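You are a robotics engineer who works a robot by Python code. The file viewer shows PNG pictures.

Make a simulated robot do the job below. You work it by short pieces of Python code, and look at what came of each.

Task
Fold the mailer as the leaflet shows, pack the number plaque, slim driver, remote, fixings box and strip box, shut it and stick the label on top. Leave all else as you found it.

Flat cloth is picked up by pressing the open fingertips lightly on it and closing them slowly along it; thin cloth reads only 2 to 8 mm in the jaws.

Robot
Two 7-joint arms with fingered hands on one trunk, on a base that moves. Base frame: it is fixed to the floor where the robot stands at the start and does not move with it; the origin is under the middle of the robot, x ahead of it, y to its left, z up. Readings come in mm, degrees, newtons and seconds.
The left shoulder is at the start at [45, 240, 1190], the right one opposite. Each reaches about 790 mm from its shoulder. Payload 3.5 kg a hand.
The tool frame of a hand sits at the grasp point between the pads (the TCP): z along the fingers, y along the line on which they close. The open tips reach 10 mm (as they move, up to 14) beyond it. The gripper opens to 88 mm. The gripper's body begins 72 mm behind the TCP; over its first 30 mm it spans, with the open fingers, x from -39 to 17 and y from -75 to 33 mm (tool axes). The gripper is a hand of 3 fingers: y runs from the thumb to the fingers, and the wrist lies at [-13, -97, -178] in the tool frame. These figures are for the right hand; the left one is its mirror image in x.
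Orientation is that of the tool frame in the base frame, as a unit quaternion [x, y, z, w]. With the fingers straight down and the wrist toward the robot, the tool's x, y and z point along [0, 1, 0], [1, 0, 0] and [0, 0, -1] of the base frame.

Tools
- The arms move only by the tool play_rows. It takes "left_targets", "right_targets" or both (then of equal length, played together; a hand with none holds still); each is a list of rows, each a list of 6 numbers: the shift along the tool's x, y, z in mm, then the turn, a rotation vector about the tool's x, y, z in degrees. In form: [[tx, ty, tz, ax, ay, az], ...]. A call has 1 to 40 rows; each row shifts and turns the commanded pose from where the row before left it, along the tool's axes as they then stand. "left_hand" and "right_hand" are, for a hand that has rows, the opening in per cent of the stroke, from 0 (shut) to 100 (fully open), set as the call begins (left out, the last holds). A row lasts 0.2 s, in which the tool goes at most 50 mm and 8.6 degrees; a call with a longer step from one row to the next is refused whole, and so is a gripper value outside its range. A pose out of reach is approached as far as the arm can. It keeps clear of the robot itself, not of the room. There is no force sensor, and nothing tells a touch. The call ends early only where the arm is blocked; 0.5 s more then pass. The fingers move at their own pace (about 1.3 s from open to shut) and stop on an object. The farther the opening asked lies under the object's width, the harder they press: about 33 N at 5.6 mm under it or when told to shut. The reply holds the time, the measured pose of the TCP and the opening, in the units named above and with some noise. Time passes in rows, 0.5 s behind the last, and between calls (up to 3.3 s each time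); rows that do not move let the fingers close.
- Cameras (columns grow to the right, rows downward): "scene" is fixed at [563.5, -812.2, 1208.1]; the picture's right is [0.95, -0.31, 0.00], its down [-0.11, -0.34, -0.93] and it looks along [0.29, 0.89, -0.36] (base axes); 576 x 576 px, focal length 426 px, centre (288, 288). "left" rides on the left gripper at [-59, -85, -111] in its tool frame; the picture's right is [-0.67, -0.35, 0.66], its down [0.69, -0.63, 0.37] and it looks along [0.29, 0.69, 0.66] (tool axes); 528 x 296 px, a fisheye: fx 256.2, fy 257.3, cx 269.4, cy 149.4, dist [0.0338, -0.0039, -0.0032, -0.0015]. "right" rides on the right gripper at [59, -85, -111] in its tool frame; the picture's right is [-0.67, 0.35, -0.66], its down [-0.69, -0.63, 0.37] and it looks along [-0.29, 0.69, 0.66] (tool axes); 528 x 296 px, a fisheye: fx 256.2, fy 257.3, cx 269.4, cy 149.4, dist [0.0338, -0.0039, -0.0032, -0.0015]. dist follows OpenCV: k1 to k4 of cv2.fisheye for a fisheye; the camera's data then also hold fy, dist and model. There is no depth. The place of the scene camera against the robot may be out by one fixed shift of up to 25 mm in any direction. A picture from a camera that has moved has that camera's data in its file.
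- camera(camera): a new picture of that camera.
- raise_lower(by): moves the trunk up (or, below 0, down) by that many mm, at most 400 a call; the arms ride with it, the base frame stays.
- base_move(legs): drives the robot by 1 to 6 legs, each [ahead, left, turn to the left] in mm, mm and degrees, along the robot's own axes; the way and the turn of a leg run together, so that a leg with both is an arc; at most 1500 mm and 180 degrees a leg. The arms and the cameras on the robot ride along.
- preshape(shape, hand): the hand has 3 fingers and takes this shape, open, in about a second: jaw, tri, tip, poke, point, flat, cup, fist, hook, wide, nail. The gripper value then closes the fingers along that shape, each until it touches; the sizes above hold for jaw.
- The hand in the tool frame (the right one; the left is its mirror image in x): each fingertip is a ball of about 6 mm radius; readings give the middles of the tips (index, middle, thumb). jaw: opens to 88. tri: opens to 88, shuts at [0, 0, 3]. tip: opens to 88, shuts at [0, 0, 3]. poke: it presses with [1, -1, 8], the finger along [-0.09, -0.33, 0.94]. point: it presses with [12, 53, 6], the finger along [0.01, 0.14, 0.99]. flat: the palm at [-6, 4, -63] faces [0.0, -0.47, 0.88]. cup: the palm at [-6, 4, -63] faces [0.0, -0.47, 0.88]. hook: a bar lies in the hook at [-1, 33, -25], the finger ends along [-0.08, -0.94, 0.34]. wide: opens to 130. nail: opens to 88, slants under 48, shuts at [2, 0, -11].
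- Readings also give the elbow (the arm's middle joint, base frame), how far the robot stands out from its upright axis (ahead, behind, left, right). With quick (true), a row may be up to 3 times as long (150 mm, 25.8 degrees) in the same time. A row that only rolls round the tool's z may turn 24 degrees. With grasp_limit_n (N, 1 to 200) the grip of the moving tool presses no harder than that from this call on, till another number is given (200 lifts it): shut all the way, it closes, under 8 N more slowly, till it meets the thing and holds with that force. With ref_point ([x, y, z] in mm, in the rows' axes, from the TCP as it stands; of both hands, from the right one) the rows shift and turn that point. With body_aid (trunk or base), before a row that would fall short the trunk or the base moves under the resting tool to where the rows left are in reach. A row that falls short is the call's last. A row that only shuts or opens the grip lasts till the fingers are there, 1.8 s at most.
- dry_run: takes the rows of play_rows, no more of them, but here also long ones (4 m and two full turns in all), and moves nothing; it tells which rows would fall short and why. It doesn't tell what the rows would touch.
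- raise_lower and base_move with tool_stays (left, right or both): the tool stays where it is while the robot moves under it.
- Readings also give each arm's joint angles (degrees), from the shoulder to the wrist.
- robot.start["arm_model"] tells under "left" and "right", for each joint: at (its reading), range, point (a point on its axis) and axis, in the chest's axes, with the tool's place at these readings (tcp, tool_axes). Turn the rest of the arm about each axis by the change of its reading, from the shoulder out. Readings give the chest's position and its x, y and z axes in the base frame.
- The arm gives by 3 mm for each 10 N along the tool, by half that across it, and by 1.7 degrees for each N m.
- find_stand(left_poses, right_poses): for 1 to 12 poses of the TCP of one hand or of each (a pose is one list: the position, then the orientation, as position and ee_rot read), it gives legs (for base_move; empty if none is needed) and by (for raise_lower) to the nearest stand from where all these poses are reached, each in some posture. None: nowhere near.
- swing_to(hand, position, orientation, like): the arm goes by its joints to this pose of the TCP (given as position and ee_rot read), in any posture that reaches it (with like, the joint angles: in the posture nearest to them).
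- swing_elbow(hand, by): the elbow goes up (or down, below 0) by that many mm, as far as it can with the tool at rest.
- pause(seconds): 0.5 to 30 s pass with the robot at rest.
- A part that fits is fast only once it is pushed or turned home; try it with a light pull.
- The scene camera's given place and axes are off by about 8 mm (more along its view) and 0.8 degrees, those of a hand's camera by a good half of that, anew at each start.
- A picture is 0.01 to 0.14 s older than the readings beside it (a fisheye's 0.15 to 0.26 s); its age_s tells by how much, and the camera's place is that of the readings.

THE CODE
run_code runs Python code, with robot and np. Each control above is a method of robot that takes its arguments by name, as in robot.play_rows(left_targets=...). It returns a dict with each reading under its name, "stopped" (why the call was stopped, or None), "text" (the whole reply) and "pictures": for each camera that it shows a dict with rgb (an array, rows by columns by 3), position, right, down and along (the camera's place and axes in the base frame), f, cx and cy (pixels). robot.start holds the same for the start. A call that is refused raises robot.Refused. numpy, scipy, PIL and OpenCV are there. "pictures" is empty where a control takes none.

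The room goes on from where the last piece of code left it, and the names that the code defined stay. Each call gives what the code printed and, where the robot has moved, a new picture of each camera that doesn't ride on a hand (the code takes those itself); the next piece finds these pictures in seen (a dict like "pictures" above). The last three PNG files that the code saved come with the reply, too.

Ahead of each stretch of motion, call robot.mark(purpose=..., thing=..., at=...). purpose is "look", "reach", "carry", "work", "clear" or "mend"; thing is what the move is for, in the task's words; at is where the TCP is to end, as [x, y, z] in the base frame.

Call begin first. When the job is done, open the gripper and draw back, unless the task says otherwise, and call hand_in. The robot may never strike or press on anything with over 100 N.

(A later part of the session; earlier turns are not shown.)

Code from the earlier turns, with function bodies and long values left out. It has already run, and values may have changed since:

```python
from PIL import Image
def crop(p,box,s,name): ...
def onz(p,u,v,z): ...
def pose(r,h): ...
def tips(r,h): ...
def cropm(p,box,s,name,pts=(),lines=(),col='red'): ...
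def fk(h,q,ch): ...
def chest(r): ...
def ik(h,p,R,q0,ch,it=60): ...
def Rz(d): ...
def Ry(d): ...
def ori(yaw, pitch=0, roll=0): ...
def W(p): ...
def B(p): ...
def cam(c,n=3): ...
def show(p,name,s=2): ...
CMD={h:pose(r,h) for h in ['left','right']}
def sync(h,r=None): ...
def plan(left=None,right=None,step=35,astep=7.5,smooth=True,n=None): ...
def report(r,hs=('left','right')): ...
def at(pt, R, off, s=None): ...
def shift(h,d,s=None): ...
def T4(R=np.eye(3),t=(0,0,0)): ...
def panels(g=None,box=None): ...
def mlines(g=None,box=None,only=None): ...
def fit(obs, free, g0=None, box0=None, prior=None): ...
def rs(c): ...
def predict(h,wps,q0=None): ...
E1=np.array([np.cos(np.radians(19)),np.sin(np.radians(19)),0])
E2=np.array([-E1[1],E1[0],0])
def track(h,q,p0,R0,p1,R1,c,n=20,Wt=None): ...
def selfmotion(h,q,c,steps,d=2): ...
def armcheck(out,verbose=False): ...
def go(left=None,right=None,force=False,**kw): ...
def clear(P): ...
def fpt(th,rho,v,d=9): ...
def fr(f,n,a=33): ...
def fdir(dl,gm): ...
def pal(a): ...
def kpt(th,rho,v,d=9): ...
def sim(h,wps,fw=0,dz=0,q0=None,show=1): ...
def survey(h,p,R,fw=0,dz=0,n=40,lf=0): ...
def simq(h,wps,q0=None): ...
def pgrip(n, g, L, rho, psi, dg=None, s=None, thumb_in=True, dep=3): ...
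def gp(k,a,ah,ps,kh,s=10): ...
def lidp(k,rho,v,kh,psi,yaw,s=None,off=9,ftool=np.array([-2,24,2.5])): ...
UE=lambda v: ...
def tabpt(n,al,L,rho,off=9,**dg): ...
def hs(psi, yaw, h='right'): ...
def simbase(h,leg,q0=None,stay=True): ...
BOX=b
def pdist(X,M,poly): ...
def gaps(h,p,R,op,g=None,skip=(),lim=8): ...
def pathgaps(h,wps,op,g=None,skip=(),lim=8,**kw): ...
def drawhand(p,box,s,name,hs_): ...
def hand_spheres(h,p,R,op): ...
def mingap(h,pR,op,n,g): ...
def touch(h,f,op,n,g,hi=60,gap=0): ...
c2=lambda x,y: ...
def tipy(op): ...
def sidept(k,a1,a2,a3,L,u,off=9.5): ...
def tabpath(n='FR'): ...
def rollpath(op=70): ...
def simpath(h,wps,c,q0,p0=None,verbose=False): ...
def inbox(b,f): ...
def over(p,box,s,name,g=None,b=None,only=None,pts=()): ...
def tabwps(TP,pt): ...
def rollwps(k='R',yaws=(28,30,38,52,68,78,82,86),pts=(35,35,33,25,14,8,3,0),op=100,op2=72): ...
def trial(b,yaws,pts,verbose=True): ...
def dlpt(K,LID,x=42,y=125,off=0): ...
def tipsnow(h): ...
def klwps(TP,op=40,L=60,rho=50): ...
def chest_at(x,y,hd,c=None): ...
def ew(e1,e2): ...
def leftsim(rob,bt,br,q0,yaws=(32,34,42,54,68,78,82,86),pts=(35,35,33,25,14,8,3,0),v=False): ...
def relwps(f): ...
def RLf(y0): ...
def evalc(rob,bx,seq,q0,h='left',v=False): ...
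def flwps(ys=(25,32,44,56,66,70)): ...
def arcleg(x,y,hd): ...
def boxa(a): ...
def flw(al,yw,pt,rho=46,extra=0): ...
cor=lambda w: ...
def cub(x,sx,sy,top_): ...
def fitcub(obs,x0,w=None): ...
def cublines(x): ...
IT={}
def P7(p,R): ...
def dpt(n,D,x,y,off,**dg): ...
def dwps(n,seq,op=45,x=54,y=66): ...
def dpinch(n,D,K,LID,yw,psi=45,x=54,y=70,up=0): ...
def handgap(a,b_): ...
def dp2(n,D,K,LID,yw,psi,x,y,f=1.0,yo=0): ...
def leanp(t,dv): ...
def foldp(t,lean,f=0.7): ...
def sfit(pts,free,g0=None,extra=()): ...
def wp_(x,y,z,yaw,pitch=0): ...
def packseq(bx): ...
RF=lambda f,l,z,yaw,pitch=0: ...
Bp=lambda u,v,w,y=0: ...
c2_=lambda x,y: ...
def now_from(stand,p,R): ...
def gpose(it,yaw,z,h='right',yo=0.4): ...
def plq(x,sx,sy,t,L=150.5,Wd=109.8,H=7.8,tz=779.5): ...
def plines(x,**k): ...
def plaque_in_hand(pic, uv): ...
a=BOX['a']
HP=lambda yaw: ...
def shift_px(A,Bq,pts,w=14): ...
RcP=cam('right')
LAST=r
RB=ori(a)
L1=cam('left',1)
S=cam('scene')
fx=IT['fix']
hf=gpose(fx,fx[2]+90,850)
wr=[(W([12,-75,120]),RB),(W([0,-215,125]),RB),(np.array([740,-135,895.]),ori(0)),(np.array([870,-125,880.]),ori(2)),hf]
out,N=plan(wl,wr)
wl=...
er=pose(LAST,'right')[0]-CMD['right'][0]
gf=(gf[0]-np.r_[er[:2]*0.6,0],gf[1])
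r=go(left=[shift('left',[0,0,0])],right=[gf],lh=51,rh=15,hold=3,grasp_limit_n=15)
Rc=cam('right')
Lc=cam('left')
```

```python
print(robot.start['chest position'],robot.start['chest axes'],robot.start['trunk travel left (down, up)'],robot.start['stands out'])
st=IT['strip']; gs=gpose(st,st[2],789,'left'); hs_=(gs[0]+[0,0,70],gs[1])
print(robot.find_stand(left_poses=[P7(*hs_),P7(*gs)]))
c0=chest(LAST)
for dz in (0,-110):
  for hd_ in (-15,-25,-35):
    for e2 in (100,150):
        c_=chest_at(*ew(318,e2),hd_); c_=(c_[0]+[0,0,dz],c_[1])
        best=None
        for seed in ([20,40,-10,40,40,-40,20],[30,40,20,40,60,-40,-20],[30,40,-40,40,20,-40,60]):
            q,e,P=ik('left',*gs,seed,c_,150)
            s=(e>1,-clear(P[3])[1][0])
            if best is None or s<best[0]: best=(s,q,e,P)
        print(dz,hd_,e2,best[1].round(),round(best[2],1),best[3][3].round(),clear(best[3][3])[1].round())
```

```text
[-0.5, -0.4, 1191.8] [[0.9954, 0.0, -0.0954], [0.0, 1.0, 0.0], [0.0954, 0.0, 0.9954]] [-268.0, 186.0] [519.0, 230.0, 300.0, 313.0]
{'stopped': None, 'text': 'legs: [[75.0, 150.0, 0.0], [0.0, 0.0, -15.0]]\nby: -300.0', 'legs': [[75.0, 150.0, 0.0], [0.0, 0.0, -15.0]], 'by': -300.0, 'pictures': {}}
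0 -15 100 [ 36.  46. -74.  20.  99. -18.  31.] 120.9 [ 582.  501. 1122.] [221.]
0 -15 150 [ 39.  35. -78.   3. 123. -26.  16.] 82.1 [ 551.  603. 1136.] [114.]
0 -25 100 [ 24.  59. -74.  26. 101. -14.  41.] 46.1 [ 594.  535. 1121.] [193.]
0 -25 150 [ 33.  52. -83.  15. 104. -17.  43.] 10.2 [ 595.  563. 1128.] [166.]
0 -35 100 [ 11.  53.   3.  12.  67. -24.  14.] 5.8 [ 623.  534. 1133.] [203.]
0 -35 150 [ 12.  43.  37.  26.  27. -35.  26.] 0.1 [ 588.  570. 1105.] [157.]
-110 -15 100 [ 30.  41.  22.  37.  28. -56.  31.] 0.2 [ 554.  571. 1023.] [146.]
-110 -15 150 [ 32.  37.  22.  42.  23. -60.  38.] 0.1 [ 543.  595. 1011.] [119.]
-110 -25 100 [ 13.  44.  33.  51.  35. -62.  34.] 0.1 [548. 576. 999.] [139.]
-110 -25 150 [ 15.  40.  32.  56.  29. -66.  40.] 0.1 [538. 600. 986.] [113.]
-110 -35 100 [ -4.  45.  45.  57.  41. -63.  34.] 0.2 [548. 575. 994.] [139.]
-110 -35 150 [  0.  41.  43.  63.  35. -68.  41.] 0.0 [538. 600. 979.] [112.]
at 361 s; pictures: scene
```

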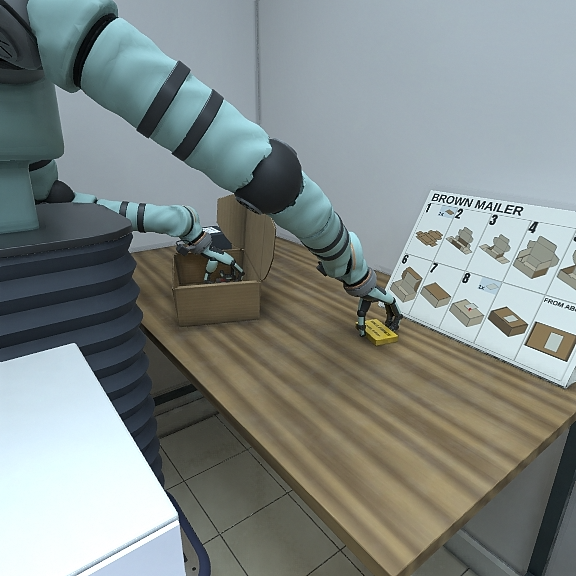

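```python
def chest_t(e1,e2,hd,t):
    f=t/110.; x,y=ew(e1,e2); Rr=Rz(hd); return (np.r_[x,y,0]+Rr@[-25*f,0,1192+111*f],Rr@Ry(5.5-4.5*f))
x0,y0,h0=LAST['robot x, y, heading']
SS=(318,90,-12)
pk=RF(370,420,935,38)
wl=[shift('left',[0,0,14],10),(W([10,58,100]),RB),(W([-45,80,125]),RB),(W([-85,190,135]),ori(20)),pk]
p0,R0=CMD['right']
wr=[(p0+[0,0,25],R0,12),(np.array([870,-128,880.]),ori(2)),(np.array([735,-135,895.]),ori(0)),(W([-12,-215,125]),RB),(W([-24,-65,122]),RB),(W([-29,-38,80]),RB),(W([-29,-38,30]),RB,20),(W([-29,-38,18.7]),RB,6)]
print('R');pathgaps('right',wr,60,lim=12); print('L');pathgaps('left',wl,75,lim=12)
out,N=plan(wl,wr); print(N,[round(handgap((out['left'][1][i],out['left'][2][i]),(out['right'][1][i],out['right'][2][i]))) for i in range(0,N+1,2)])
go(left=wl,right=wr,dry=True)
ql=simpath('left',wl,chest(LAST),LAST['left_joint angles'])[-1][0]
for f in np.linspace(0,1,5):
    c_=chest_t(310+8*f,-130+220*f,19-31*f,110); p,R,P,_=fk('left',ql,c_); print(round(p@E1),round(p@E2),p[2].round(),'elbow wall',clear(P[3])[1].round())
c_=chest_t(*SS,0); p,R,P,_=fk('left',ql,c_); print(p.round())
simpath('left',[(np.array([800,640,905.]),ori(30)),hs_,gs],c_,ql,None,True);
```

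```text
R
0 [ 315. -259.    8.] ['table:index3 1']
48 [-29. -38.  19.] ['base:index3 10', 'F:thumb1 12']
L
0 [24. 60.  3.] ['base:index3 -6', 'K:index2 10', 'table:index3 -3']
1 [24. 60. 13.] ['base:index3 4', 'K:index2 11', 'table:index3 6']
25 [286, 288, 296, 287, 271, 280, 246, 201, 160, 108, 85, 123, 152]
left: cab 615/582 wall 230/266 elbow zmin 1026 wrist zmin 963 end elb [ 219.  341. 1035.] q [  -5.   27.    7.  117.   36. -100.   71.] e 0.0
right: cab 152/255 wall 795/528 elbow zmin 1035 wrist zmin 967 end elb [ 574. -109. 1071.] q [  40.   -6.  -81.   64.   36. -106.  145.] e 0.1
DRY 25 every row is in reach
left fingertips at the last pose, as now bent (base frame): [[565.0, 519.0, 946.0], [540.0, 496.0, 976.0], [534.0, 471.0, 947.0]]
right fingertips at the last pose, as now bent (base frame): [[668.0, 168.0, 797.0], [667.0, 154.0, 797.0], [609.0, 168.0, 797.0]]
680 288 936.0 elbow wall [254.]
735 289 936.0 elbow wall [204.]
782 284 936.0 elbow wall [160.]
821 273 936.0 elbow wall [123.]
850 258 936.0 elbow wall [93.]
[715. 521. 795.]
   [   8.   41.   23.  103.   54. -104.   64.] [445. 608. 972.] [841. 791.  75.] 0.0
   [ 28.  48.  16.  57.  44. -73.  42.] [ 538.  599. 1025.] [887. 931.  75.] 0.1
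   [ 30.  45.  12.  43.  38. -57.  36.] [ 548.  583. 1018.] [ 871. 1033.  114.] 0.1
at 361 s; pictures: scene
```

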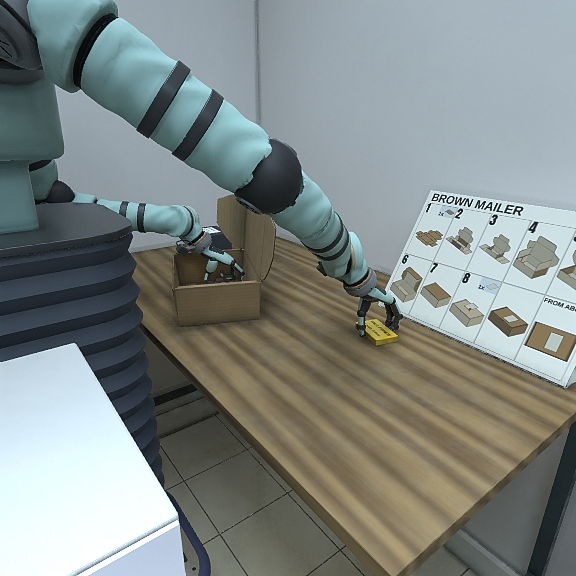

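```python
res_=[]
for f_,l_,yw in [(400,400,38),(430,360,25),(420,380,15)]:
    pk=RF(f_,l_,960,yw); ql=simpath('left',wl[:-1]+[pk],chest(LAST),LAST['left_joint angles'])[-1][0]
    for e2,hd_ in [(60,-15),(40,-20),(20,-25),(40,-25)]:
        c1=chest_t(318,e2,hd_,110); p,R,P,_=fk('left',ql,c1); w0=clear(P[3])[1][0]
        c_=chest_t(318,e2,hd_,0); q,e,P=ik('left',p,R,ql,c_); w1=clear(P[3])[1][0]
        rr=simpath('left',[(np.array([810,640,900.]),ori(28)),hs_,gs],c_,q)
        print((f_,l_,yw),e2,hd_,'hand',round(p@E1),round(p@E2),'wall',round(w0),round(w1),[round(x[2][2]) for x in rr],rr[-1][0].round(),round(rr[-1][3],1))
```

```text
(400, 400, 38) 60 -15 hand 872 166 wall 164 239 [120, 120, 122] [ 26.  46.  24.  42.  38. -57.  27.] 0.1
(400, 400, 38) 40 -20 hand 879 97 wall 207 285 [141, 122, 122] [ 18.  48.  35.  43.  40. -57.  22.] 0.1
(400, 400, 38) 20 -25 hand 882 28 wall 252 333 [166, 122, 122] [ 12.  50.  45.  41.  43. -57.  15.] 0.1
(400, 400, 38) 40 -25 hand 882 48 wall 232 313 [151, 122, 122] [ 11.  48.  43.  46.  42. -59.  21.] 0.1
(430, 360, 25) 60 -15 hand 874 116 wall 171 222 [117, 117, 122] [ 26.  46.  24.  42.  38. -57.  27.] 0.1
(430, 360, 25) 40 -20 hand 877 47 wall 215 271 [138, 122, 122] [ 18.  48.  34.  43.  41. -57.  22.] 0.1
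(430, 360, 25) 20 -25 hand 875 -21 wall 262 321 [163, 122, 122] [ 11.  50.  44.  41.  43. -57.  16.] 0.1
(430, 360, 25) 40 -25 hand 875 -1 wall 242 301 [147, 122, 122] [ 11.  48.  42.  46.  42. -59.  21.] 0.1
(420, 380, 15) 60 -15 hand 877 138 wall 129 131 [93, 93, 122] [ 25.  48.  19.  42.  41. -56.  30.] 0.1
(420, 380, 15) 40 -20 hand 882 69 wall 174 181 [113, 113, 122] [ 17.  50.  29.  43.  44. -56.  25.] 0.1
(420, 380, 15) 20 -25 hand 882 0 wall 221 233 [136, 122, 122] [ 10.  52.  39.  41.  47. -55.  18.] 0.1
(420, 380, 15) 40 -25 hand 882 20 wall 201 213 [120, 120, 122] [  9.  50.  37.  46.  46. -57.  24.] 0.1
at 361 s; pictures: none, as the robot has not moved
```

```python
SS=(318,60,-15); pk=RF(390,450,1020,42)
wl=[shift('left',[0,0,14],7),(W([10,58,100]),RB),(W([-45,80,125]),RB),(W([-85,190,150]),ori(20)),pk]
ql=simpath('left',wl,chest(LAST),LAST['left_joint angles'])[-1][0]
for f in np.linspace(0,1,5):
    c_=chest_t(310+8*f,-130+190*f,19-34*f,110); p,R,P,_=fk('left',ql,c_); print(round(p@E1),round(p@E2),p[2].round(),'elbow wall',clear(P[3])[1].round(),gaps('left',p,R,100,lim=60))
robot.mark(purpose='carry',thing='fixings box (left hand clears the remote)',at=[float(x) for x in wr[-1][0]])
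r=go(left=wl,right=wr[:-1],step=38)
Rc=cam('right'); over(Rc,(0,0,528,296),2,'r.png')
```

```text
700 318 1021.0 elbow wall [225.] []
764 303 1021.0 elbow wall [191.] []
818 279 1021.0 elbow wall [166.] []
861 249 1021.0 elbow wall [149.] []
891 213 1021.0 elbow wall [139.] []
left B [-138.5  315.7  238.7] err [ 1.8 -1.2  0.7] aerr 0.2 w 45.9 q [4, 33, 13, 120, 52, -121, 81] elb [260.0, 383.0, 1058.0]
   tipsB [[-126.9, 341.8, 249.1], [-147.1, 316.7, 278.8], [-150.6, 289.6, 248.9]]
right B [-28.6 -37.5  29.1] err [ 0.4  0.5 -0.9] aerr 0.2 w 44.4 q [45, -4, -85, 68, 43, -109, 150] elb [589.0, -109.0, 1081.0]
   tipsB [[0.8, -33.3, 26.3], [0.9, -46.8, 25.7], [-58.8, -37.5, 26.2]]
t 366.9 stopped None chest [310.9, -28.8, 1303.1]
at 367 s; pictures: scene, r.png
```

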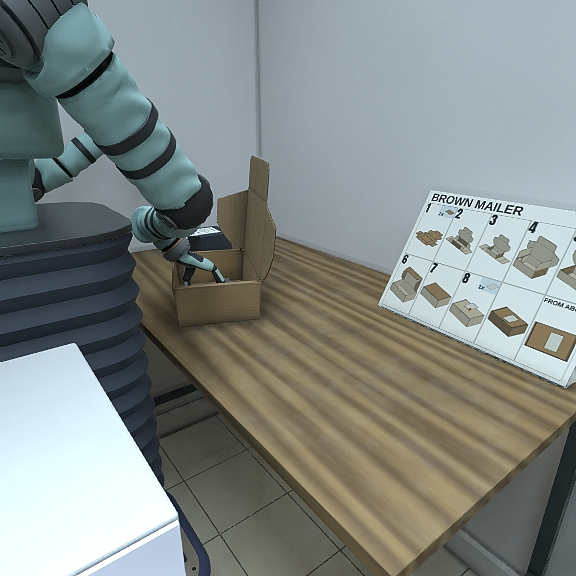

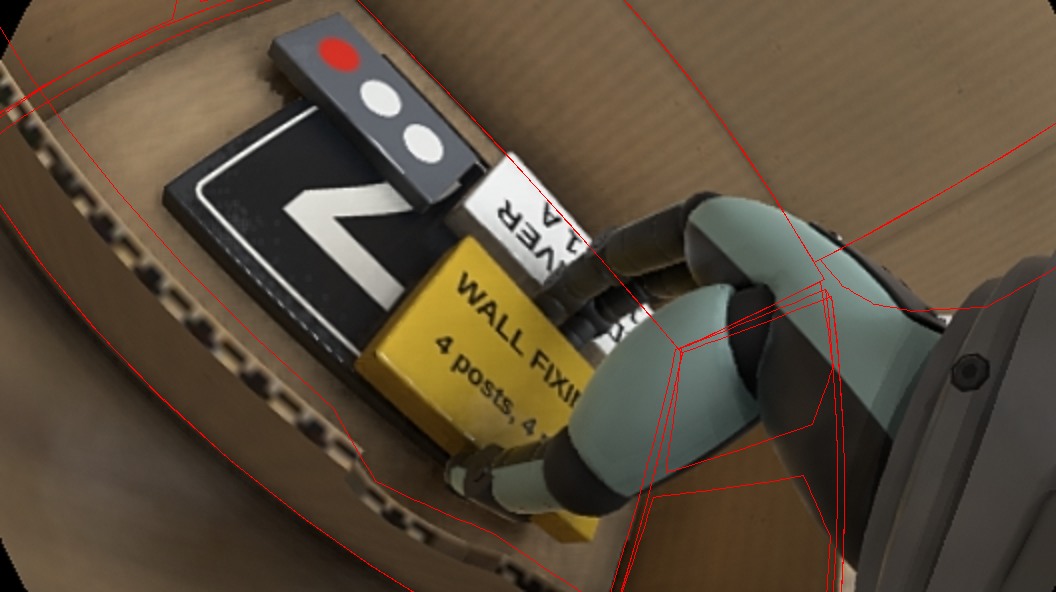

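```python
r=go(right=[(W([-28,-38,19.8]),RB,5)])
robot.mark(purpose='clear',thing='fixings box',at=[float(x) for x in W([-25,-40,110])])
r=go(right=[shift('right',[0,0,0.5],0.25),shift('right',[0,0,14],12),(W([-25,-40,95]),RB,28)],rh=44,grasp_limit_n=200)
Rc=cam('right'); over(Rc,(0,0,528,296),2,'r.png'); RcI=Rc
pkr=RF(400,-290,1010,8)
wr=[(W([-25,-80,135]),RB),(W([-20,-220,180]),ori(10)),pkr]
qr=simpath('right',wr,chest(LAST),LAST['right_joint angles'],None,True)[-1][0]
for f in np.linspace(0,1,5):
    c_=chest_t(310+8*f,-130+190*f,19-34*f,110); p,R,P,_=fk('right',qr,c_); print(round(p@E1),round(p@E2),p[2].round(),'elbow',round(P[3]@E1),round(P[3]@E2),P[3][2].round(),clear(P[3])[0].round(),gaps('right',p,R,100,lim=60))
c_=chest_t(*SS,0); q,e,P=ik('right',p-[0,0,110],R,qr,c_); print(P[3].round(),clear(P[3]),clear(P[5]))
```

```text
right B [-27.6 -37.6  22.9] err [0.4 0.4 3.1] aerr 1.0 w 44.5 q [45, -5, -86, 65, 42, -108, 150] elb [591.0, -104.0, 1085.0]
   tipsB [[1.8, -33.3, 20.6], [0.8, -46.8, 20.1], [-58.2, -38.9, 20.3]]
t 367.8 stopped None chest [308.5, -29.2, 1303.5]
right B [-21.6 -39.4  95.3] err [3.4 0.6 0.3] aerr 0.1 w 57.5 q [45, 0, -78, 82, 52, -126, 154] elb [608.0, -125.0, 1088.0]
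   tipsB [[11.9, -33.2, 91.6], [13.6, -49.3, 91.5], [-58.0, -39.4, 92.5]]
t 370.4 stopped None chest [311.6, -27.9, 1303.5]
   [  40.    6.  -72.   98.   58. -143.  159.] [ 608. -159. 1072.] [240. 436. 534.] 0.0
   [  35.   36.  -74.  136.   59. -141.  149.] [ 643. -310. 1099.] [223. 317. 568.] 0.0
   [ 47.  85. -71. 127.  51. -55.  84.] [ 633. -468. 1306.] [236. 313. 723.] 0.1
707 -423 1010.0 elbow 445 -651 1304.0 [376.] []
661 -431 1010.0 elbow 368 -618 1304.0 [359.] []
608 -432 1010.0 elbow 291 -573 1304.0 [356.] []
548 -423 1010.0 elbow 213 -516 1304.0 [356.] []
483 -405 1010.0 elbow 138 -447 1304.0 [356.] []
[ 286. -386. 1200.] (array([252.49756921]), array([962.7056])) (array([148.05324351]), array([879.01061593]))
at 370 s; pictures: scene, r.png
```

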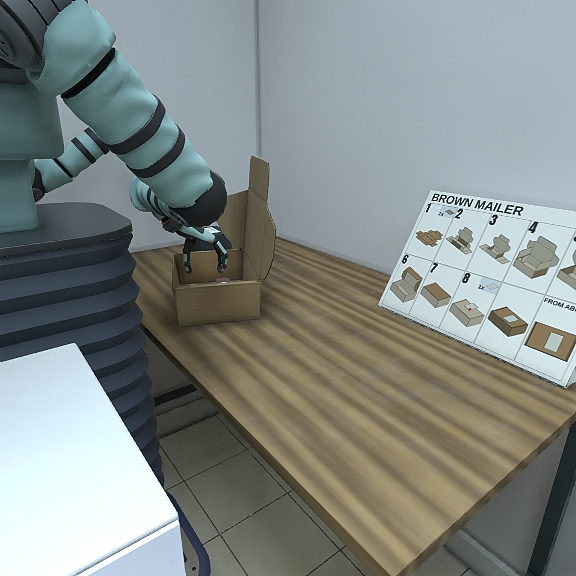

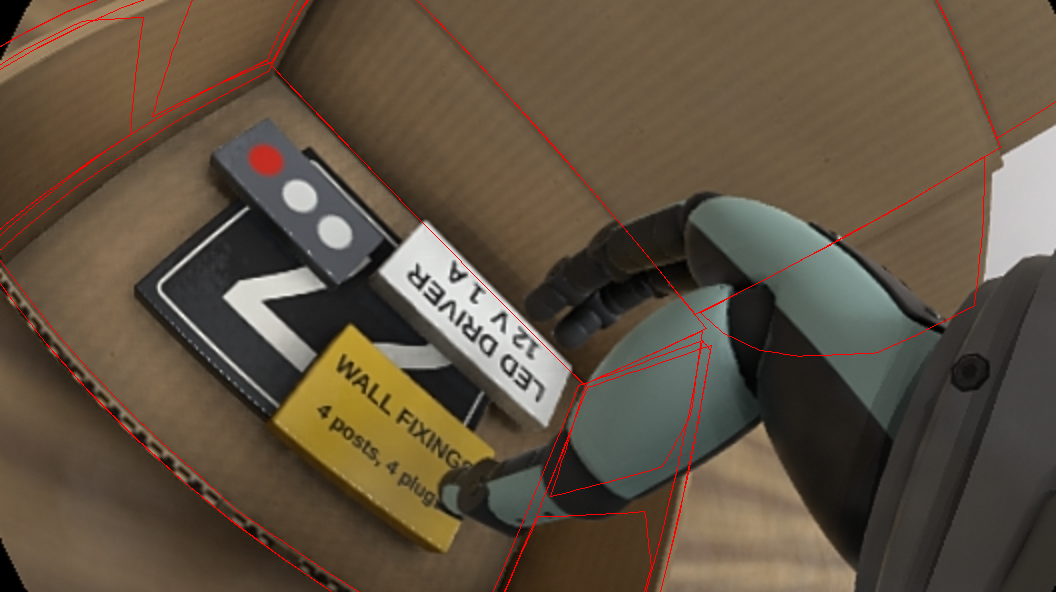

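```python
pkr=RF(410,-280,1030,5)
wr=[(W([-25,-80,135]),RB),(W([-20,-220,185]),ori(8)),pkr]
robot.mark(purpose='clear',thing='fixings box',at=[float(x) for x in pkr[0]])
r=go(right=wr,step=42)
robot.mark(purpose='reach',thing='strip box',at=[float(x) for x in hs_[0]])
leg=arcleg(*ew(SS[0],SS[1]),SS[2]); print(leg)
# where does the arc take the base?
x0,y0,h0=LAST['robot x, y, heading']
for f in np.linspace(0,1,6):
    th=np.radians(leg[2]*f)+1e-9; V=np.array([[np.sin(th),-(1-np.cos(th))],[1-np.cos(th),np.sin(th)]])/th
    d=Rz(h0)[:2,:2]@(V@np.array(leg[:2])*f)+[x0,y0]; print(round(np.r_[d,0]@E1),round(np.r_[d,0]@E2),round(h0+leg[2]*f))
```

```text
right B [ 170.6 -344.3  246.5] err [-1.  -0.9 -1.5] aerr 0.2 w 57.5 q [9, 22, 4, 127, 63, -118, 48] elb [535.0, -327.0, 1030.0]
   tipsB [[197.1, -322.8, 242.8], [206.3, -336.0, 242.7], [140.0, -361.1, 243.8]]
t 374.0 stopped None chest [311.2, -30.1, 1303.0]
[-47.069537613281824, 187.87583010278308, -33.9]
308 -131 19
301 -93 12
298 -54 5
300 -15 -1
307 23 -8
318 60 -15
at 374 s; pictures: scene
```

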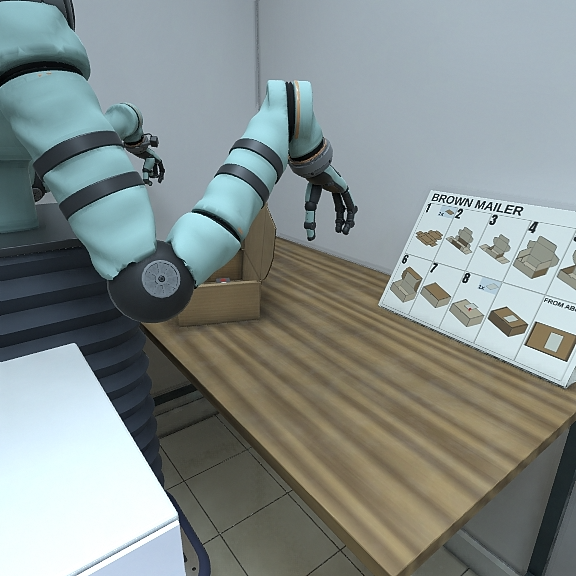

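```python
robot.mark(purpose='clear',thing='right elbow (keep off the cabinet)',at=[float(x) for x in pkr[0]])
r=robot.swing_elbow(hand='right',by=50); LAST=r; report(r,['right'])
qr=LAST['right_joint angles']; mins=[]
for e1,e2,hd_ in [(308,-131,19),(301,-93,12),(298,-54,5),(300,-15,-1),(307,23,-8),(318,60,-15)]:
    p,R,P,_=fk('right',qr,chest_t(e1,e2,hd_,110)); mins.append(clear(P[3])[0][0]); print(round(P[3]@E1),round(P[3]@E2),P[3][2].round(),clear(P[3])[0].round(),gaps('right',p,R,60,lim=60))
c_=chest_t(*SS,0); q,e,P=ik('right',p-[0,0,110],R,qr,c_); print(P[3].round(),clear(P[3]),clear(P[5]))
if min(mins)>105:
    robot.mark(purpose='reach',thing='strip box',at=[float(x) for x in hs_[0]])
    r=robot.base_move(legs=[arcleg(*ew(SS[0],SS[1]),SS[2])]); LAST=r; sync('left'); sync('right'); print(r['stopped'],r['robot x, y, heading']); report(r)
    Lc=cam('left'); show(Lc,'l.png',2)
```

```text
right B [ 170.2 -344.2  246.2] err [-1.4 -0.8 -1.8] aerr 0.3 w 57.5 q [10, 40, -6, 127, 65, -106, 59] elb [557.0, -397.0, 1074.0]
   tipsB [[196.7, -322.7, 242.5], [205.9, -336.0, 242.5], [139.6, -361.1, 243.5]]
t 375.1 stopped None chest [311.2, -30.2, 1302.8]
395 -559 1077.0 [147.] []
335 -528 1077.0 [130.] []
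279 -490 1077.0 [129.] []
235 -447 1077.0 [129.] []
190 -398 1077.0 [130.] []
151 -344 1077.0 [144.] []
[ 259. -284.  964.] (array([56.3591192]), array([858.02355022])) (array([175.63928965]), array([868.77913911]))
stopped in leg 1: the robot was blocked (the scanner: something stands in the base's way); the commanded pose is now the measured one [286.4, 86.0, -1.2]
left B [ -8.3 322.4 239.4] err [0. 0. 0.] aerr 0.0 w 45.9 q [4, 33, 13, 120, 53, -121, 81] elb [358.0, 492.0, 1055.0]
   tipsB [[11.7, 342.8, 249.9], [-16.0, 326.1, 279.5], [-28.7, 302.0, 249.5]]
right B [  56.  -403.4  244.7] err [0. 0. 0.] aerr 0.0 w 57.5 q [10, 40, -6, 127, 65, -106, 59] elb [368.0, -343.0, 1075.0]
   tipsB [[88.3, -392.4, 241.0], [92.3, -408.1, 240.9], [21.4, -408.6, 242.0]]
t 381.0 stopped stopped in leg 1: the robot was blocked (the scanner: something stands in the base's way); the commanded pose is now the measured one chest [264.8, 86.2, 1302.5]
at 381 s; pictures: scene, l.png
```

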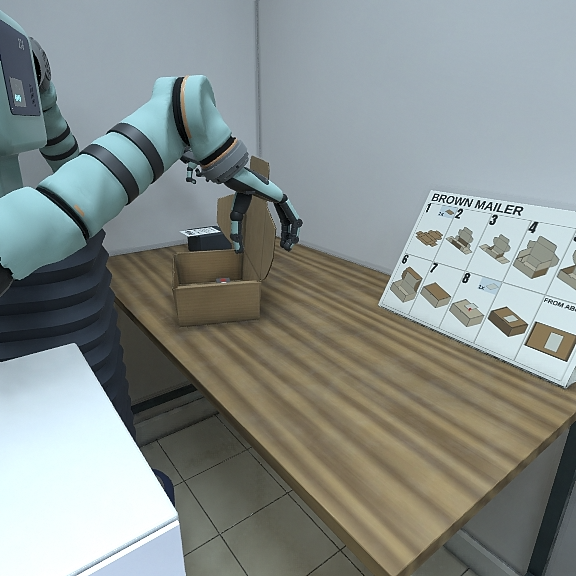

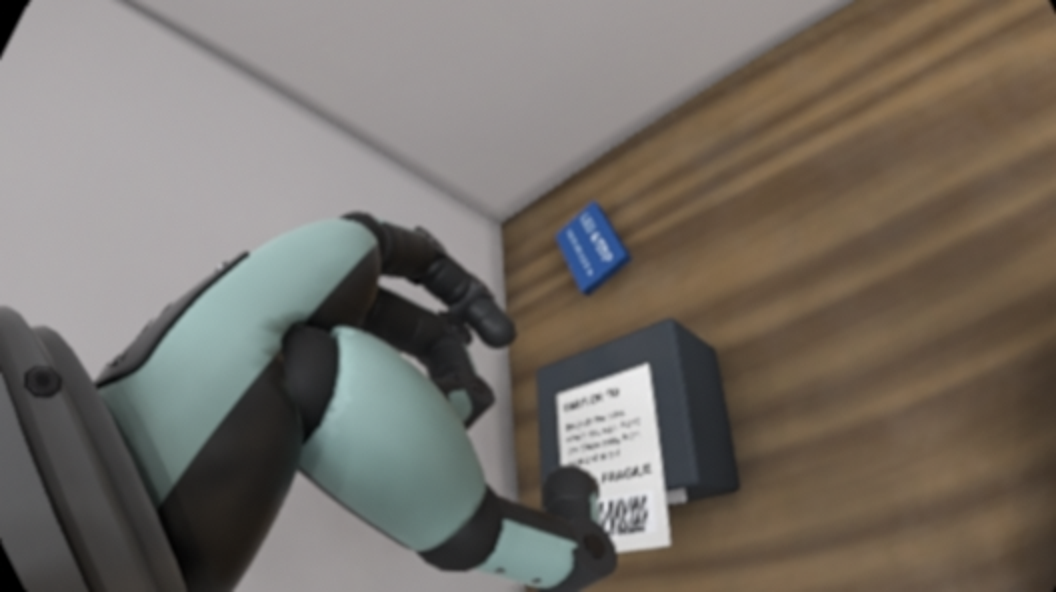

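```python
Sold=S; S=cam('scene',6); print(LAST['text'])
def enh(p,box,s,name,g=0.6):
    im=(np.clip(p['rgb']/255.,0,1)**g*255).astype(np.uint8); Image.fromarray(im).crop(box).resize((int((box[2]-box[0])*s),int((box[3]-box[1])*s)),Image.BICUBIC).save(name)
enh(S,(0,180,330,576),3,'s.png'); enh(Sold,(0,180,330,576),3,'s2.png')
Rc=cam('right'); show(Rc,'r.png',2)
```

```text
clock: 381.0
left_position: [689.0, 523.2, 1021.4]
left_ee_rot: [0.417, 0.909, 0.001, 0.001]
left_gripper_width: 45.9
left_shape: nail
left_fingertips: [[0.1, 28.6, -10.4], [8.1, -2.6, -40.1], [0.3, -28.8, -10.2]]
left_joint angles: [4.4, 32.9, 13.4, 119.7, 52.6, -121.1, 81.2]
left_elbow: [357.9, 492.4, 1055.3]
right_position: [692.1, -205.4, 1026.7]
right_ee_rot: [0.686, 0.728, 0.0, 0.0]
right_gripper_width: 57.5
right_shape: wide
right_fingertips: [[6.3, 33.5, 3.7], [-9.8, 35.3, 3.8], [-0.2, -35.0, 2.7]]
right_joint angles: [9.5, 39.7, -5.9, 126.6, 65.2, -106.3, 58.7]
right_elbow: [368.1, -343.4, 1075.4]
trunk travel left (down, up): [-377.0, 78.0]
robot x, y, heading: [286.4, 86.0, -1.2]
stands out: [470.0, 258.0, 489.0, 503.0]
chest position: [264.8, 86.2, 1302.5]
chest axes: [[0.9996, -0.0204, -0.0185], [0.0204, 0.9998, -0.0001], [0.0185, -0.0002, 0.9998]]
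stopped in leg 1: the robot was blocked (the scanner: something stands in the base's way); the commanded pose is now the measured one
at 381 s; pictures: s.png, s2.png, r.png
```

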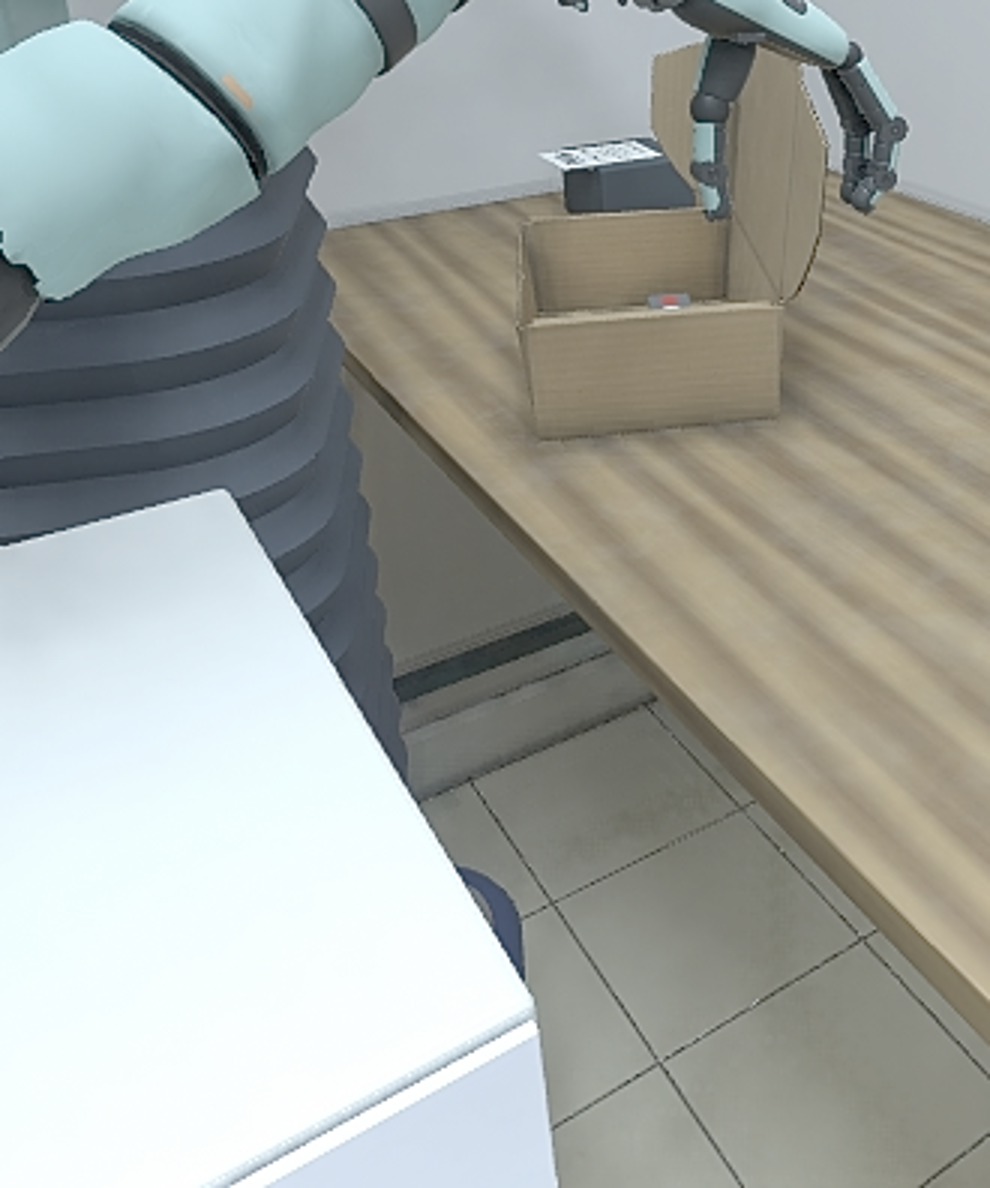

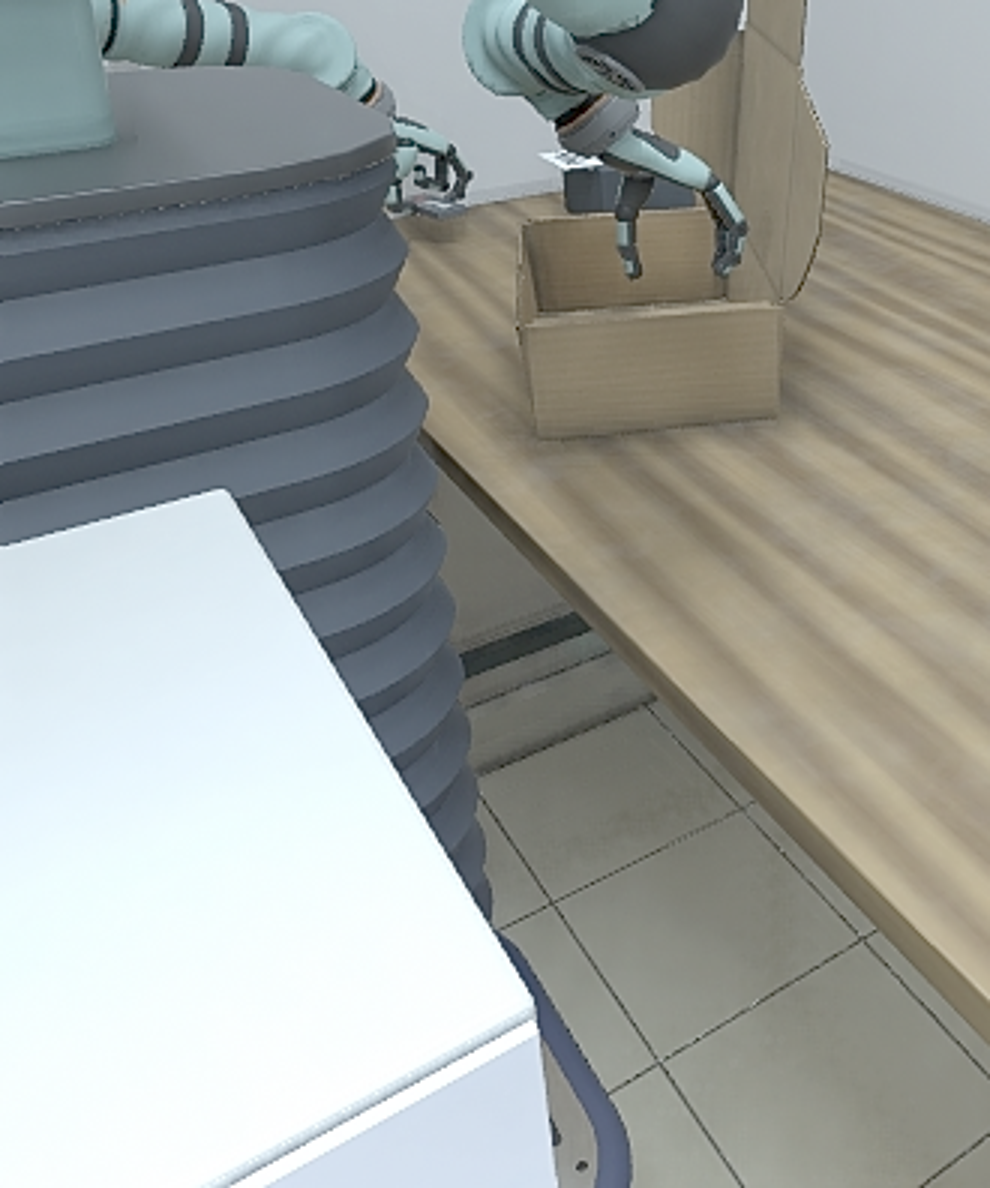

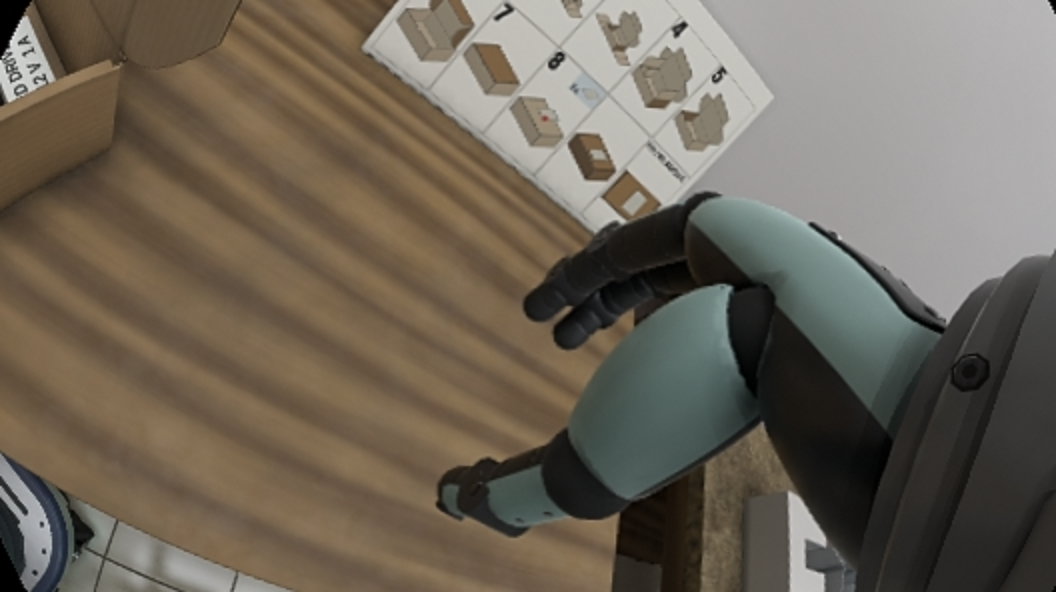

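```python
for pic,base,pxs in [(Sold,(333.8,-23.2,18.9),[(407,245),(419,325),(428,403),(438,475),(457,610)]),(S,(286.4,86,-1.2),[(327,225),(335,283),(345,345),(353,400),(370,515)])]:
    for x,y in pxs:
        o=np.array(pic['position']); X=onz(pic,x/3,y/3+180,0.); d=(X-o); d2=d[:2]/np.linalg.norm(d[:2]); n_=np.array([d2[1],-d2[0]])
        sup=(o[:2]-np.array(base[:2]))@n_; t=(np.array(base[:2])-o[:2])@d2
        print('normal rel heading',round(np.degrees(np.arctan2(n_[1],n_[0]))-base[2],1),'support',round(sup),'z',round(o[2]+d[2]*t/np.linalg.norm(d[:2])))
for z in (1010,1030,1050):
    print(z,[ (Rz(18.9).T@(onz(Sold,x/3,y/3+180,z)-[333.8,-23.2,z]))[:2].round().tolist() for x,y in [(0,205),(250,172),(350,150),(392,125),(350,95),(290,72),(180,68)]])
# table edge
for x,y in [(345,345),(560,570),(980,1000)]: X=onz(S,x/3,y/3+180,780); print(round(X@E1),round(X@E2))
for x,y in [(10,455),(130,522),(300,590)]: X=onz(Rc,x/2,y/2,780); print(round(X@E1),round(X@E2))
```

```text
normal rel heading -16.3 support 173 z 962
normal rel heading -16.3 support 174 z 911
normal rel heading -16.3 support 174 z 859
normal rel heading -16.3 support 174 z 809
normal rel heading -16.4 support 175 z 707
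normal rel heading 7.0 support 167 z 945
normal rel heading 7.0 support 167 z 904
normal rel heading 7.0 support 167 z 859
normal rel heading 7.0 support 167 z 817
normal rel heading 7.0 support 167 z 725
1010 [[-26.0, -11.0], [95.0, -13.0], [157.0, 8.0], [200.0, 64.0], [207.0, 183.0], [196.0, 307.0], [129.0, 376.0]]
1030 [[-29.0, -96.0], [79.0, -98.0], [134.0, -78.0], [173.0, -29.0], [179.0, 78.0], [169.0, 188.0], [109.0, 250.0]]
1050 [[-31.0, -180.0], [63.0, -182.0], [112.0, -165.0], [146.0, -121.0], [151.0, -28.0], [143.0, 69.0], [90.0, 123.0]]
510 154
508 -286
509 -662
512 -245
513 -332
513 -451
at 381 s; pictures: none, as the robot has not moved
```

```python
ql=LAST['left_joint angles']; qr=LAST['right_joint angles']
for t in (0,-70):
  for hd_ in (-5,-15,-25):
    th=np.radians(19-hd_); e1=494-155*np.cos(th)-180*np.sin(th)
    for e2 in (70,110,150):
        c1=chest_t(e1,e2,hd_,110); p,R,P,_=fk('left',ql,c1); w0=clear(P[3])[1][0]; pr,Rr,Pr,_=fk('right',qr,c1)
        c_=chest_t(e1,e2,hd_,t); q,e,P=ik('left',p-[0,0,110-t],R,ql,c_); w1=clear(P[3])[1][0]; _,_,Pr=ik('right',pr-[0,0,110-t],Rr,qr,c_)
        rr=simpath('left',[(np.array([810,640,900.]),ori(28)),hs_,gs],c_,q)
        print(t,hd_,round(e1),e2,'hand',round(p@E1),round(p@E2),'wall',round(w0),round(w1),[round(x[2][2]) for x in rr],rr[-1][0].round(),round(rr[-1][3],1),'Rcab',round(clear(Pr[3])[0][0]),'rear',round(505-e2-255*np.sin(th)-210*np.cos(th)))
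```

```text
0 -5 279 70 hand 816 319 wall 86 85 [82, 97, 108] [ 57.  33. -71.   3. 132. -42.  -4.] 132.8 Rcab 45 rear 139
0 -5 279 110 hand 816 359 wall 46 45 [45, 75, 122] [ 59.  38. -74.   7. 114. -34.  13.] 162.0 Rcab 83 rear 99
0 -5 279 150 hand 816 399 wall 6 5 [5, 56, 122] [ 64.  29. -65.   3. 104. -35.  13.] 42.5 Rcab 123 rear 59
0 -15 265 70 hand 837 222 wall 130 130 [101, 102, 122] [ 45.  58. -61.  14. 107. -35.  20.] 70.8 Rcab 66 rear 118
0 -15 265 110 hand 837 262 wall 90 90 [76, 79, 122] [ 51.  50. -39.   5.  79. -36.  21.] 26.9 Rcab 106 rear 78
0 -15 265 150 hand 837 302 wall 50 50 [48, 58, 116] [ 47.  49. -17.  18.  50. -44.  37.] 8.9 Rcab 145 rear 38
0 -25 257 70 hand 847 120 wall 183 184 [110, 110, 122] [ 36.  60. -14.   5.  81. -37.   7.] 30.5 Rcab 101 rear 107
0 -25 257 110 hand 847 160 wall 143 144 [85, 85, 122] [ 37.  56.  23.  11.  38. -41.  16.] 2.8 Rcab 141 rear 67
0 -25 257 150 hand 847 200 wall 103 104 [63, 63, 115] [ 32.  53.  17.  25.  38. -49.  31.] 0.2 Rcab 180 rear 27
-70 -5 279 70 hand 816 319 wall 86 85 [84, 97, 122] [ 55.  47.   4.  25.  41. -57.  27.] 0.1 Rcab 36 rear 139
-70 -5 279 110 hand 816 359 wall 46 45 [45, 77, 116] [ 52.  45.   1.  34.  40. -62.  36.] 0.2 Rcab 76 rear 99
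-70 -5 279 150 hand 816 399 wall 6 5 [5, 58, 91] [ 53.  43.  -2.  38.  38. -65.  44.] 0.2 Rcab 116 rear 59
-70 -15 265 70 hand 837 222 wall 130 129 [105, 105, 122] [ 39.  55.  18.  33.  44. -61.  27.] 0.3 Rcab 59 rear 118
-70 -15 265 110 hand 837 262 wall 90 89 [81, 83, 122] [ 38.  52.  15.  41.  42. -66.  36.] 0.2 Rcab 99 rear 78
-70 -15 265 150 hand 837 302 wall 50 49 [49, 64, 96] [ 39.  50.  11.  46.  41. -69.  43.] 0.1 Rcab 139 rear 38
-70 -25 257 70 hand 847 120 wall 183 184 [117, 117, 122] [ 22.  59.  34.  38.  47. -63.  25.] 0.2 Rcab 94 rear 107
-70 -25 257 110 hand 847 160 wall 143 144 [93, 93, 122] [ 22.  56.  31.  46.  45. -68.  34.] 0.1 Rcab 134 rear 67
-70 -25 257 150 hand 847 200 wall 103 104 [71, 71, 105] [ 23.  54.  27.  51.  43. -71.  42.] 0.1 Rcab 174 rear 27
at 381 s; pictures: none, as the robot has not moved
```

```python
def arcpts(leg,n=8):
    x0,y0,h0=LAST['robot x, y, heading']; o=[]
    for f in np.linspace(0,1,n+1):
        th=np.radians(leg[2]*f)+1e-9; V=np.array([[np.sin(th),-(1-np.cos(th))],[1-np.cos(th),np.sin(th)]])/th
        d=np.r_[Rz(h0)[:2,:2]@(V@np.array(leg[:2])*f)+[x0,y0],0]; o.append((d@E1,d@E2,h0+leg[2]*f))
    return o
sup=lambda hd: 155*abs(np.cos(np.radians(19-hd)))+180*abs(np.sin(np.radians(19-hd)))
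SS=(252,88,-25); leg=arcleg(*ew(*SS[:2]),SS[2]); print(leg)
q_={h:np.array(LAST[h+'_joint angles']) for h in ('left','right')}
for e1,e2,hd_ in arcpts(leg):
    c_=chest_t(e1,e2,hd_,110); s=f'{e1:.0f} {e2:.0f} {hd_:.0f} front {e1+sup(hd_):.0f}'
    for h in q_:
        q_[h],e,P=ik(h,*CMD[h],q_[h],c_); s+=f' | {h} {q_[h].round()} {e:.0f} cab {clear(P[3])[0][0]:.0f} wall {clear(P[3])[1][0]:.0f}'
    print(s)
up=(gs[0]+[0,0,255],gs[1]); rr=simpath('left',[up],c_,q_['left'],None,True); q_['left']=rr[-1][0]
for t in (50,-10,-70):
    c_=chest_t(*SS,t); s=f'{t}'
    for h,T in (('left',(up[0]-[0,0,110-t],up[1])),('right',CMD['right'])):
        q_[h],e,P=ik(h,*T,q_[h],c_); s+=f' | {h} {q_[h].round()} {e:.0f} cab {clear(P[3])[0][0]:.0f} wall {clear(P[3])[1][0]:.0f} z {P[3][2]:.0f}'
    print(s)
simpath('left',[gs],c_,q_['left'],None,True);
```

```text
[-93.41320059140129, 60.216294466476704, -23.8]
299 -12 -1 front 506 | left [   5.   33.   13.  119.   52. -120.   81.] 0 cab 784 wall 156 | right [  10.   39.   -6.  125.   65. -105.   58.] 0 cab 128 wall 948
291 -1 -4 front 504 | left [   3.   33.   15.  119.   52. -121.   82.] 0 cab 789 wall 151 | right [  15.   38.   -9.  120.   64. -104.   54.] 0 cab 131 wall 934
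283 11 -7 front 502 | left [   2.   33.   17.  120.   52. -123.   84.] 0 cab 793 wall 146 | right [  20.   36.  -11.  114.   64. -102.   51.] 0 cab 134 wall 919
276 23 -10 front 499 | left [   0.   32.   19.  121.   52. -124.   85.] 0 cab 798 wall 142 | right [  25.   34.  -13.  109.   64. -100.   47.] 0 cab 139 wall 904
270 36 -13 front 497 | left [  -1.   32.   21.  122.   52. -125.   87.] 0 cab 803 wall 138 | right [ 29.  32. -15. 103.  63. -98.  43.] 0 cab 146 wall 888
265 48 -16 front 495 | left [  -3.   31.   23.  123.   52. -126.   88.] 0 cab 807 wall 134 | right [ 34.  30. -17.  96.  63. -95.  39.] 0 cab 157 wall 872
260 61 -19 front 493 | left [  -5.   31.   25.  124.   52. -127.   89.] 0 cab 811 wall 130 | right [ 38.  27. -19.  90.  63. -92.  35.] 0 cab 170 wall 855
256 75 -22 front 491 | left [  -6.   30.   27.  125.   52. -128.   91.] 0 cab 815 wall 127 | right [ 42.  25. -20.  83.  62. -89.  30.] 0 cab 187 wall 838
252 88 -25 front 489 | left [  -8.   29.   29.  126.   52. -130.   92.] 0 cab 819 wall 123 | right [ 47.  22. -21.  75.  62. -86.  25.] 0 cab 206 wall 820
   [ 31.  63.  21.  33.  48. -69.  31.] [ 555.  557. 1218.] [819. 806. 102.] 0.1
50 | left [ 27.  64.  24.  39.  50. -72.  33.] 0 cab 872 wall 153 z 1146 | right [ 52.  25. -19.  83.  69. -99.  34.] 0 cab 154 wall 842 z 1085
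-10 | left [ 24.  64.  27.  44.  53. -75.  35.] 0 cab 863 wall 148 z 1077 | right [  58.   27.  -16.   89.   78. -110.   43.] 0 cab 110 wall 864 z 1047
-70 | left [ 21.  65.  30.  48.  55. -76.  36.] 0 cab 860 wall 144 z 1010 | right [  67.   31.  -15.   91.   88. -121.   53.] 0 cab 74 wall 887 z 1018
   [ 23.  61.  26.  38.  50. -62.  29.] [557. 555. 992.] [ 843. 1033.  122.] 0.1
at 381 s; pictures: none, as the robot has not moved
```

```python
robot.mark(purpose='reach',thing='strip box',at=[float(x) for x in hs_[0]])
r=robot.base_move(legs=[leg],tool_stays='both'); LAST=r; print(r['stopped'],r['robot x, y, heading']); report(r); sync('left'); sync('right')
rp=(np.r_[ew(530,-270),1100.],ori(-15))
go(left=[up],right=[rp],dry=True)
c_=chest(LAST); qr=simpath('right',[rp],c_,LAST['right_joint angles'])[-1][0]
q,e,P=ik('right',rp[0]-[0,0,180],rp[1],qr,chest_t(*SS,-70)); print(q.round(),P[3].round(),clear(P[3]),clear(P[5]),gaps('right',rp[0]-[0,0,180],rp[1],60,lim=80))
```

```text
None [211.7, 163.8, -25.3]
left B [ -5.6 321.3 240.4] err [ 2.7 -1.1  1. ] aerr 0.3 w 45.9 q [-8, 29, 30, 127, 53, -131, 92] elb [372.0, 528.0, 1046.0]
   tipsB [[14.4, 341.7, 250.9], [-13.1, 324.9, 280.5], [-26.0, 300.9, 250.5]]
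right B [  55.9 -404.4  245.8] err [-0.1 -1.   1.1] aerr 0.3 w 57.5 q [46, 23, -22, 78, 63, -87, 27] elb [317.0, -232.0, 1130.0]
   tipsB [[88.2, -393.6, 242.1], [92.2, -409.3, 242.1], [21.3, -409.4, 243.1]]
t 385.1 stopped None chest [191.8, 175.0, 1302.1]
left: cab 815/806 wall 104/122 elbow zmin 1045 wrist zmin 1200 end elb [ 554.  560. 1211.] q [ 28.  63.  23.  36.  48. -71.  32.] e 0.0
right: cab 188/305 wall 776/731 elbow zmin 1087 wrist zmin 1206 end elb [ 308. -180. 1087.] q [  39.   14.  -27.  117.   67. -138.   88.] e 0.0
DRY 9 every row is in reach
left fingertips at the last pose, as now bent (base frame): [[923.0, 744.0, 1054.0], [892.0, 734.0, 1084.0], [875.0, 713.0, 1055.0]]
right fingertips at the last pose, as now bent (base frame): [[622.0, -87.0, 1097.0], [619.0, -102.0, 1097.0], [554.0, -75.0, 1098.0]]
[  42.   11.  -25.  125.   74. -154.   98.] [ 332. -175.  884.] (array([133.25558071]), array([778.74441929])) (array([262.07142832]), array([731.30533578])) []
at 385 s; pictures: scene
```

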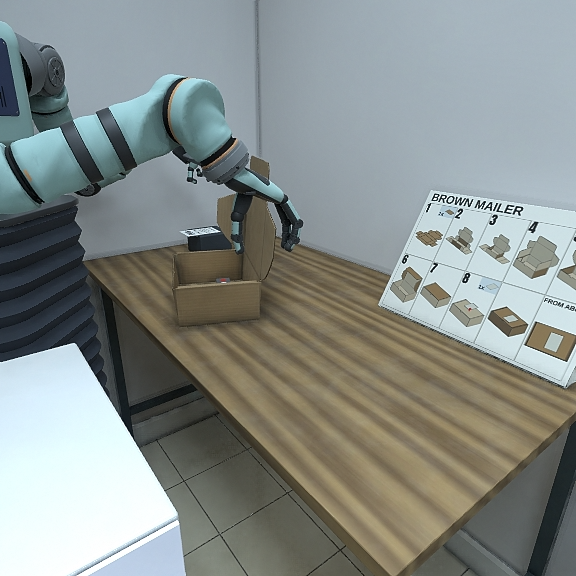

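```python
rp=(np.r_[ew(540,-280),1070.],ori(-15))
r=robot.preshape(shape='wide',hand='left'); LAST=r
r=go(left=[up],right=[rp],lh=81,step=38)
r=robot.raise_lower(by=-170); LAST=r; print(r['stopped'],r['chest position'],r['chest axes']); sync('left'); sync('right'); report(r); print(r['left_position'],clear(np.array(r['right_elbow'])),clear(np.array(r['left_elbow'])))
Lc=cam('left'); cropm(Lc,(170,60,470,296),3.6,'l.png',lines=cublines(np.r_[IT['strip'],780.5])); show(Lc,'l2.png',2)
```

```text
left B [186.7 542.9 262.3] err [ 1.6 -0.8  0.3] aerr 0.2 w 105.5 q [28, 63, 24, 38, 48, -72, 33] elb [551.0, 560.0, 1209.0]
   tipsB [[234.5, 574.3, 264.2], [227.6, 585.5, 265.1], [141.7, 506.1, 264.9]]
right B [ -44.1 -294.6  287.7] err [-0.3  0.3 -0.3] aerr 0.2 w 57.5 q [36, 14, -27, 113, 59, -128, 79] elb [295.0, -178.0, 1078.0]
   tipsB [[-10.0, -294.2, 284.1], [-11.0, -310.4, 283.9], [-78.6, -288.8, 285.0]]
t 388.6 stopped None chest [192.7, 176.7, 1303.0]
None [231.5, 157.5, 1128.9] [[0.8933, -0.4186, -0.1635], [0.424, 0.9056, -0.0017], [0.1488, -0.0678, 0.9865]]
left B [182.8 544.9  93. ] err [0. 0. 0.] aerr 0.0 w 105.5 q [19, 63, 37, 53, 54, -81, 36] elb [551.0, 567.0, 1006.0]
   tipsB [[230.6, 576.3, 95.0], [223.8, 587.4, 96.0], [137.8, 508.1, 95.4]]
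right B [ -45.2 -296.7  119.3] err [0. 0. 0.] aerr 0.0 w 57.5 q [40, 14, -26, 124, 65, -142, 89] elb [319.0, -185.0, 882.0]
   tipsB [[-11.1, -296.3, 115.7], [-12.1, -312.5, 115.6], [-79.7, -290.9, 116.5]]
t 391.3 stopped None chest [231.5, 157.5, 1128.9]
[898.1, 728.9, 875.0] (array([128.06939393]), array([783.93060607])) (array([854.63199433]), array([148.53323809]))
at 391 s; pictures: scene, l.png, l2.png
```

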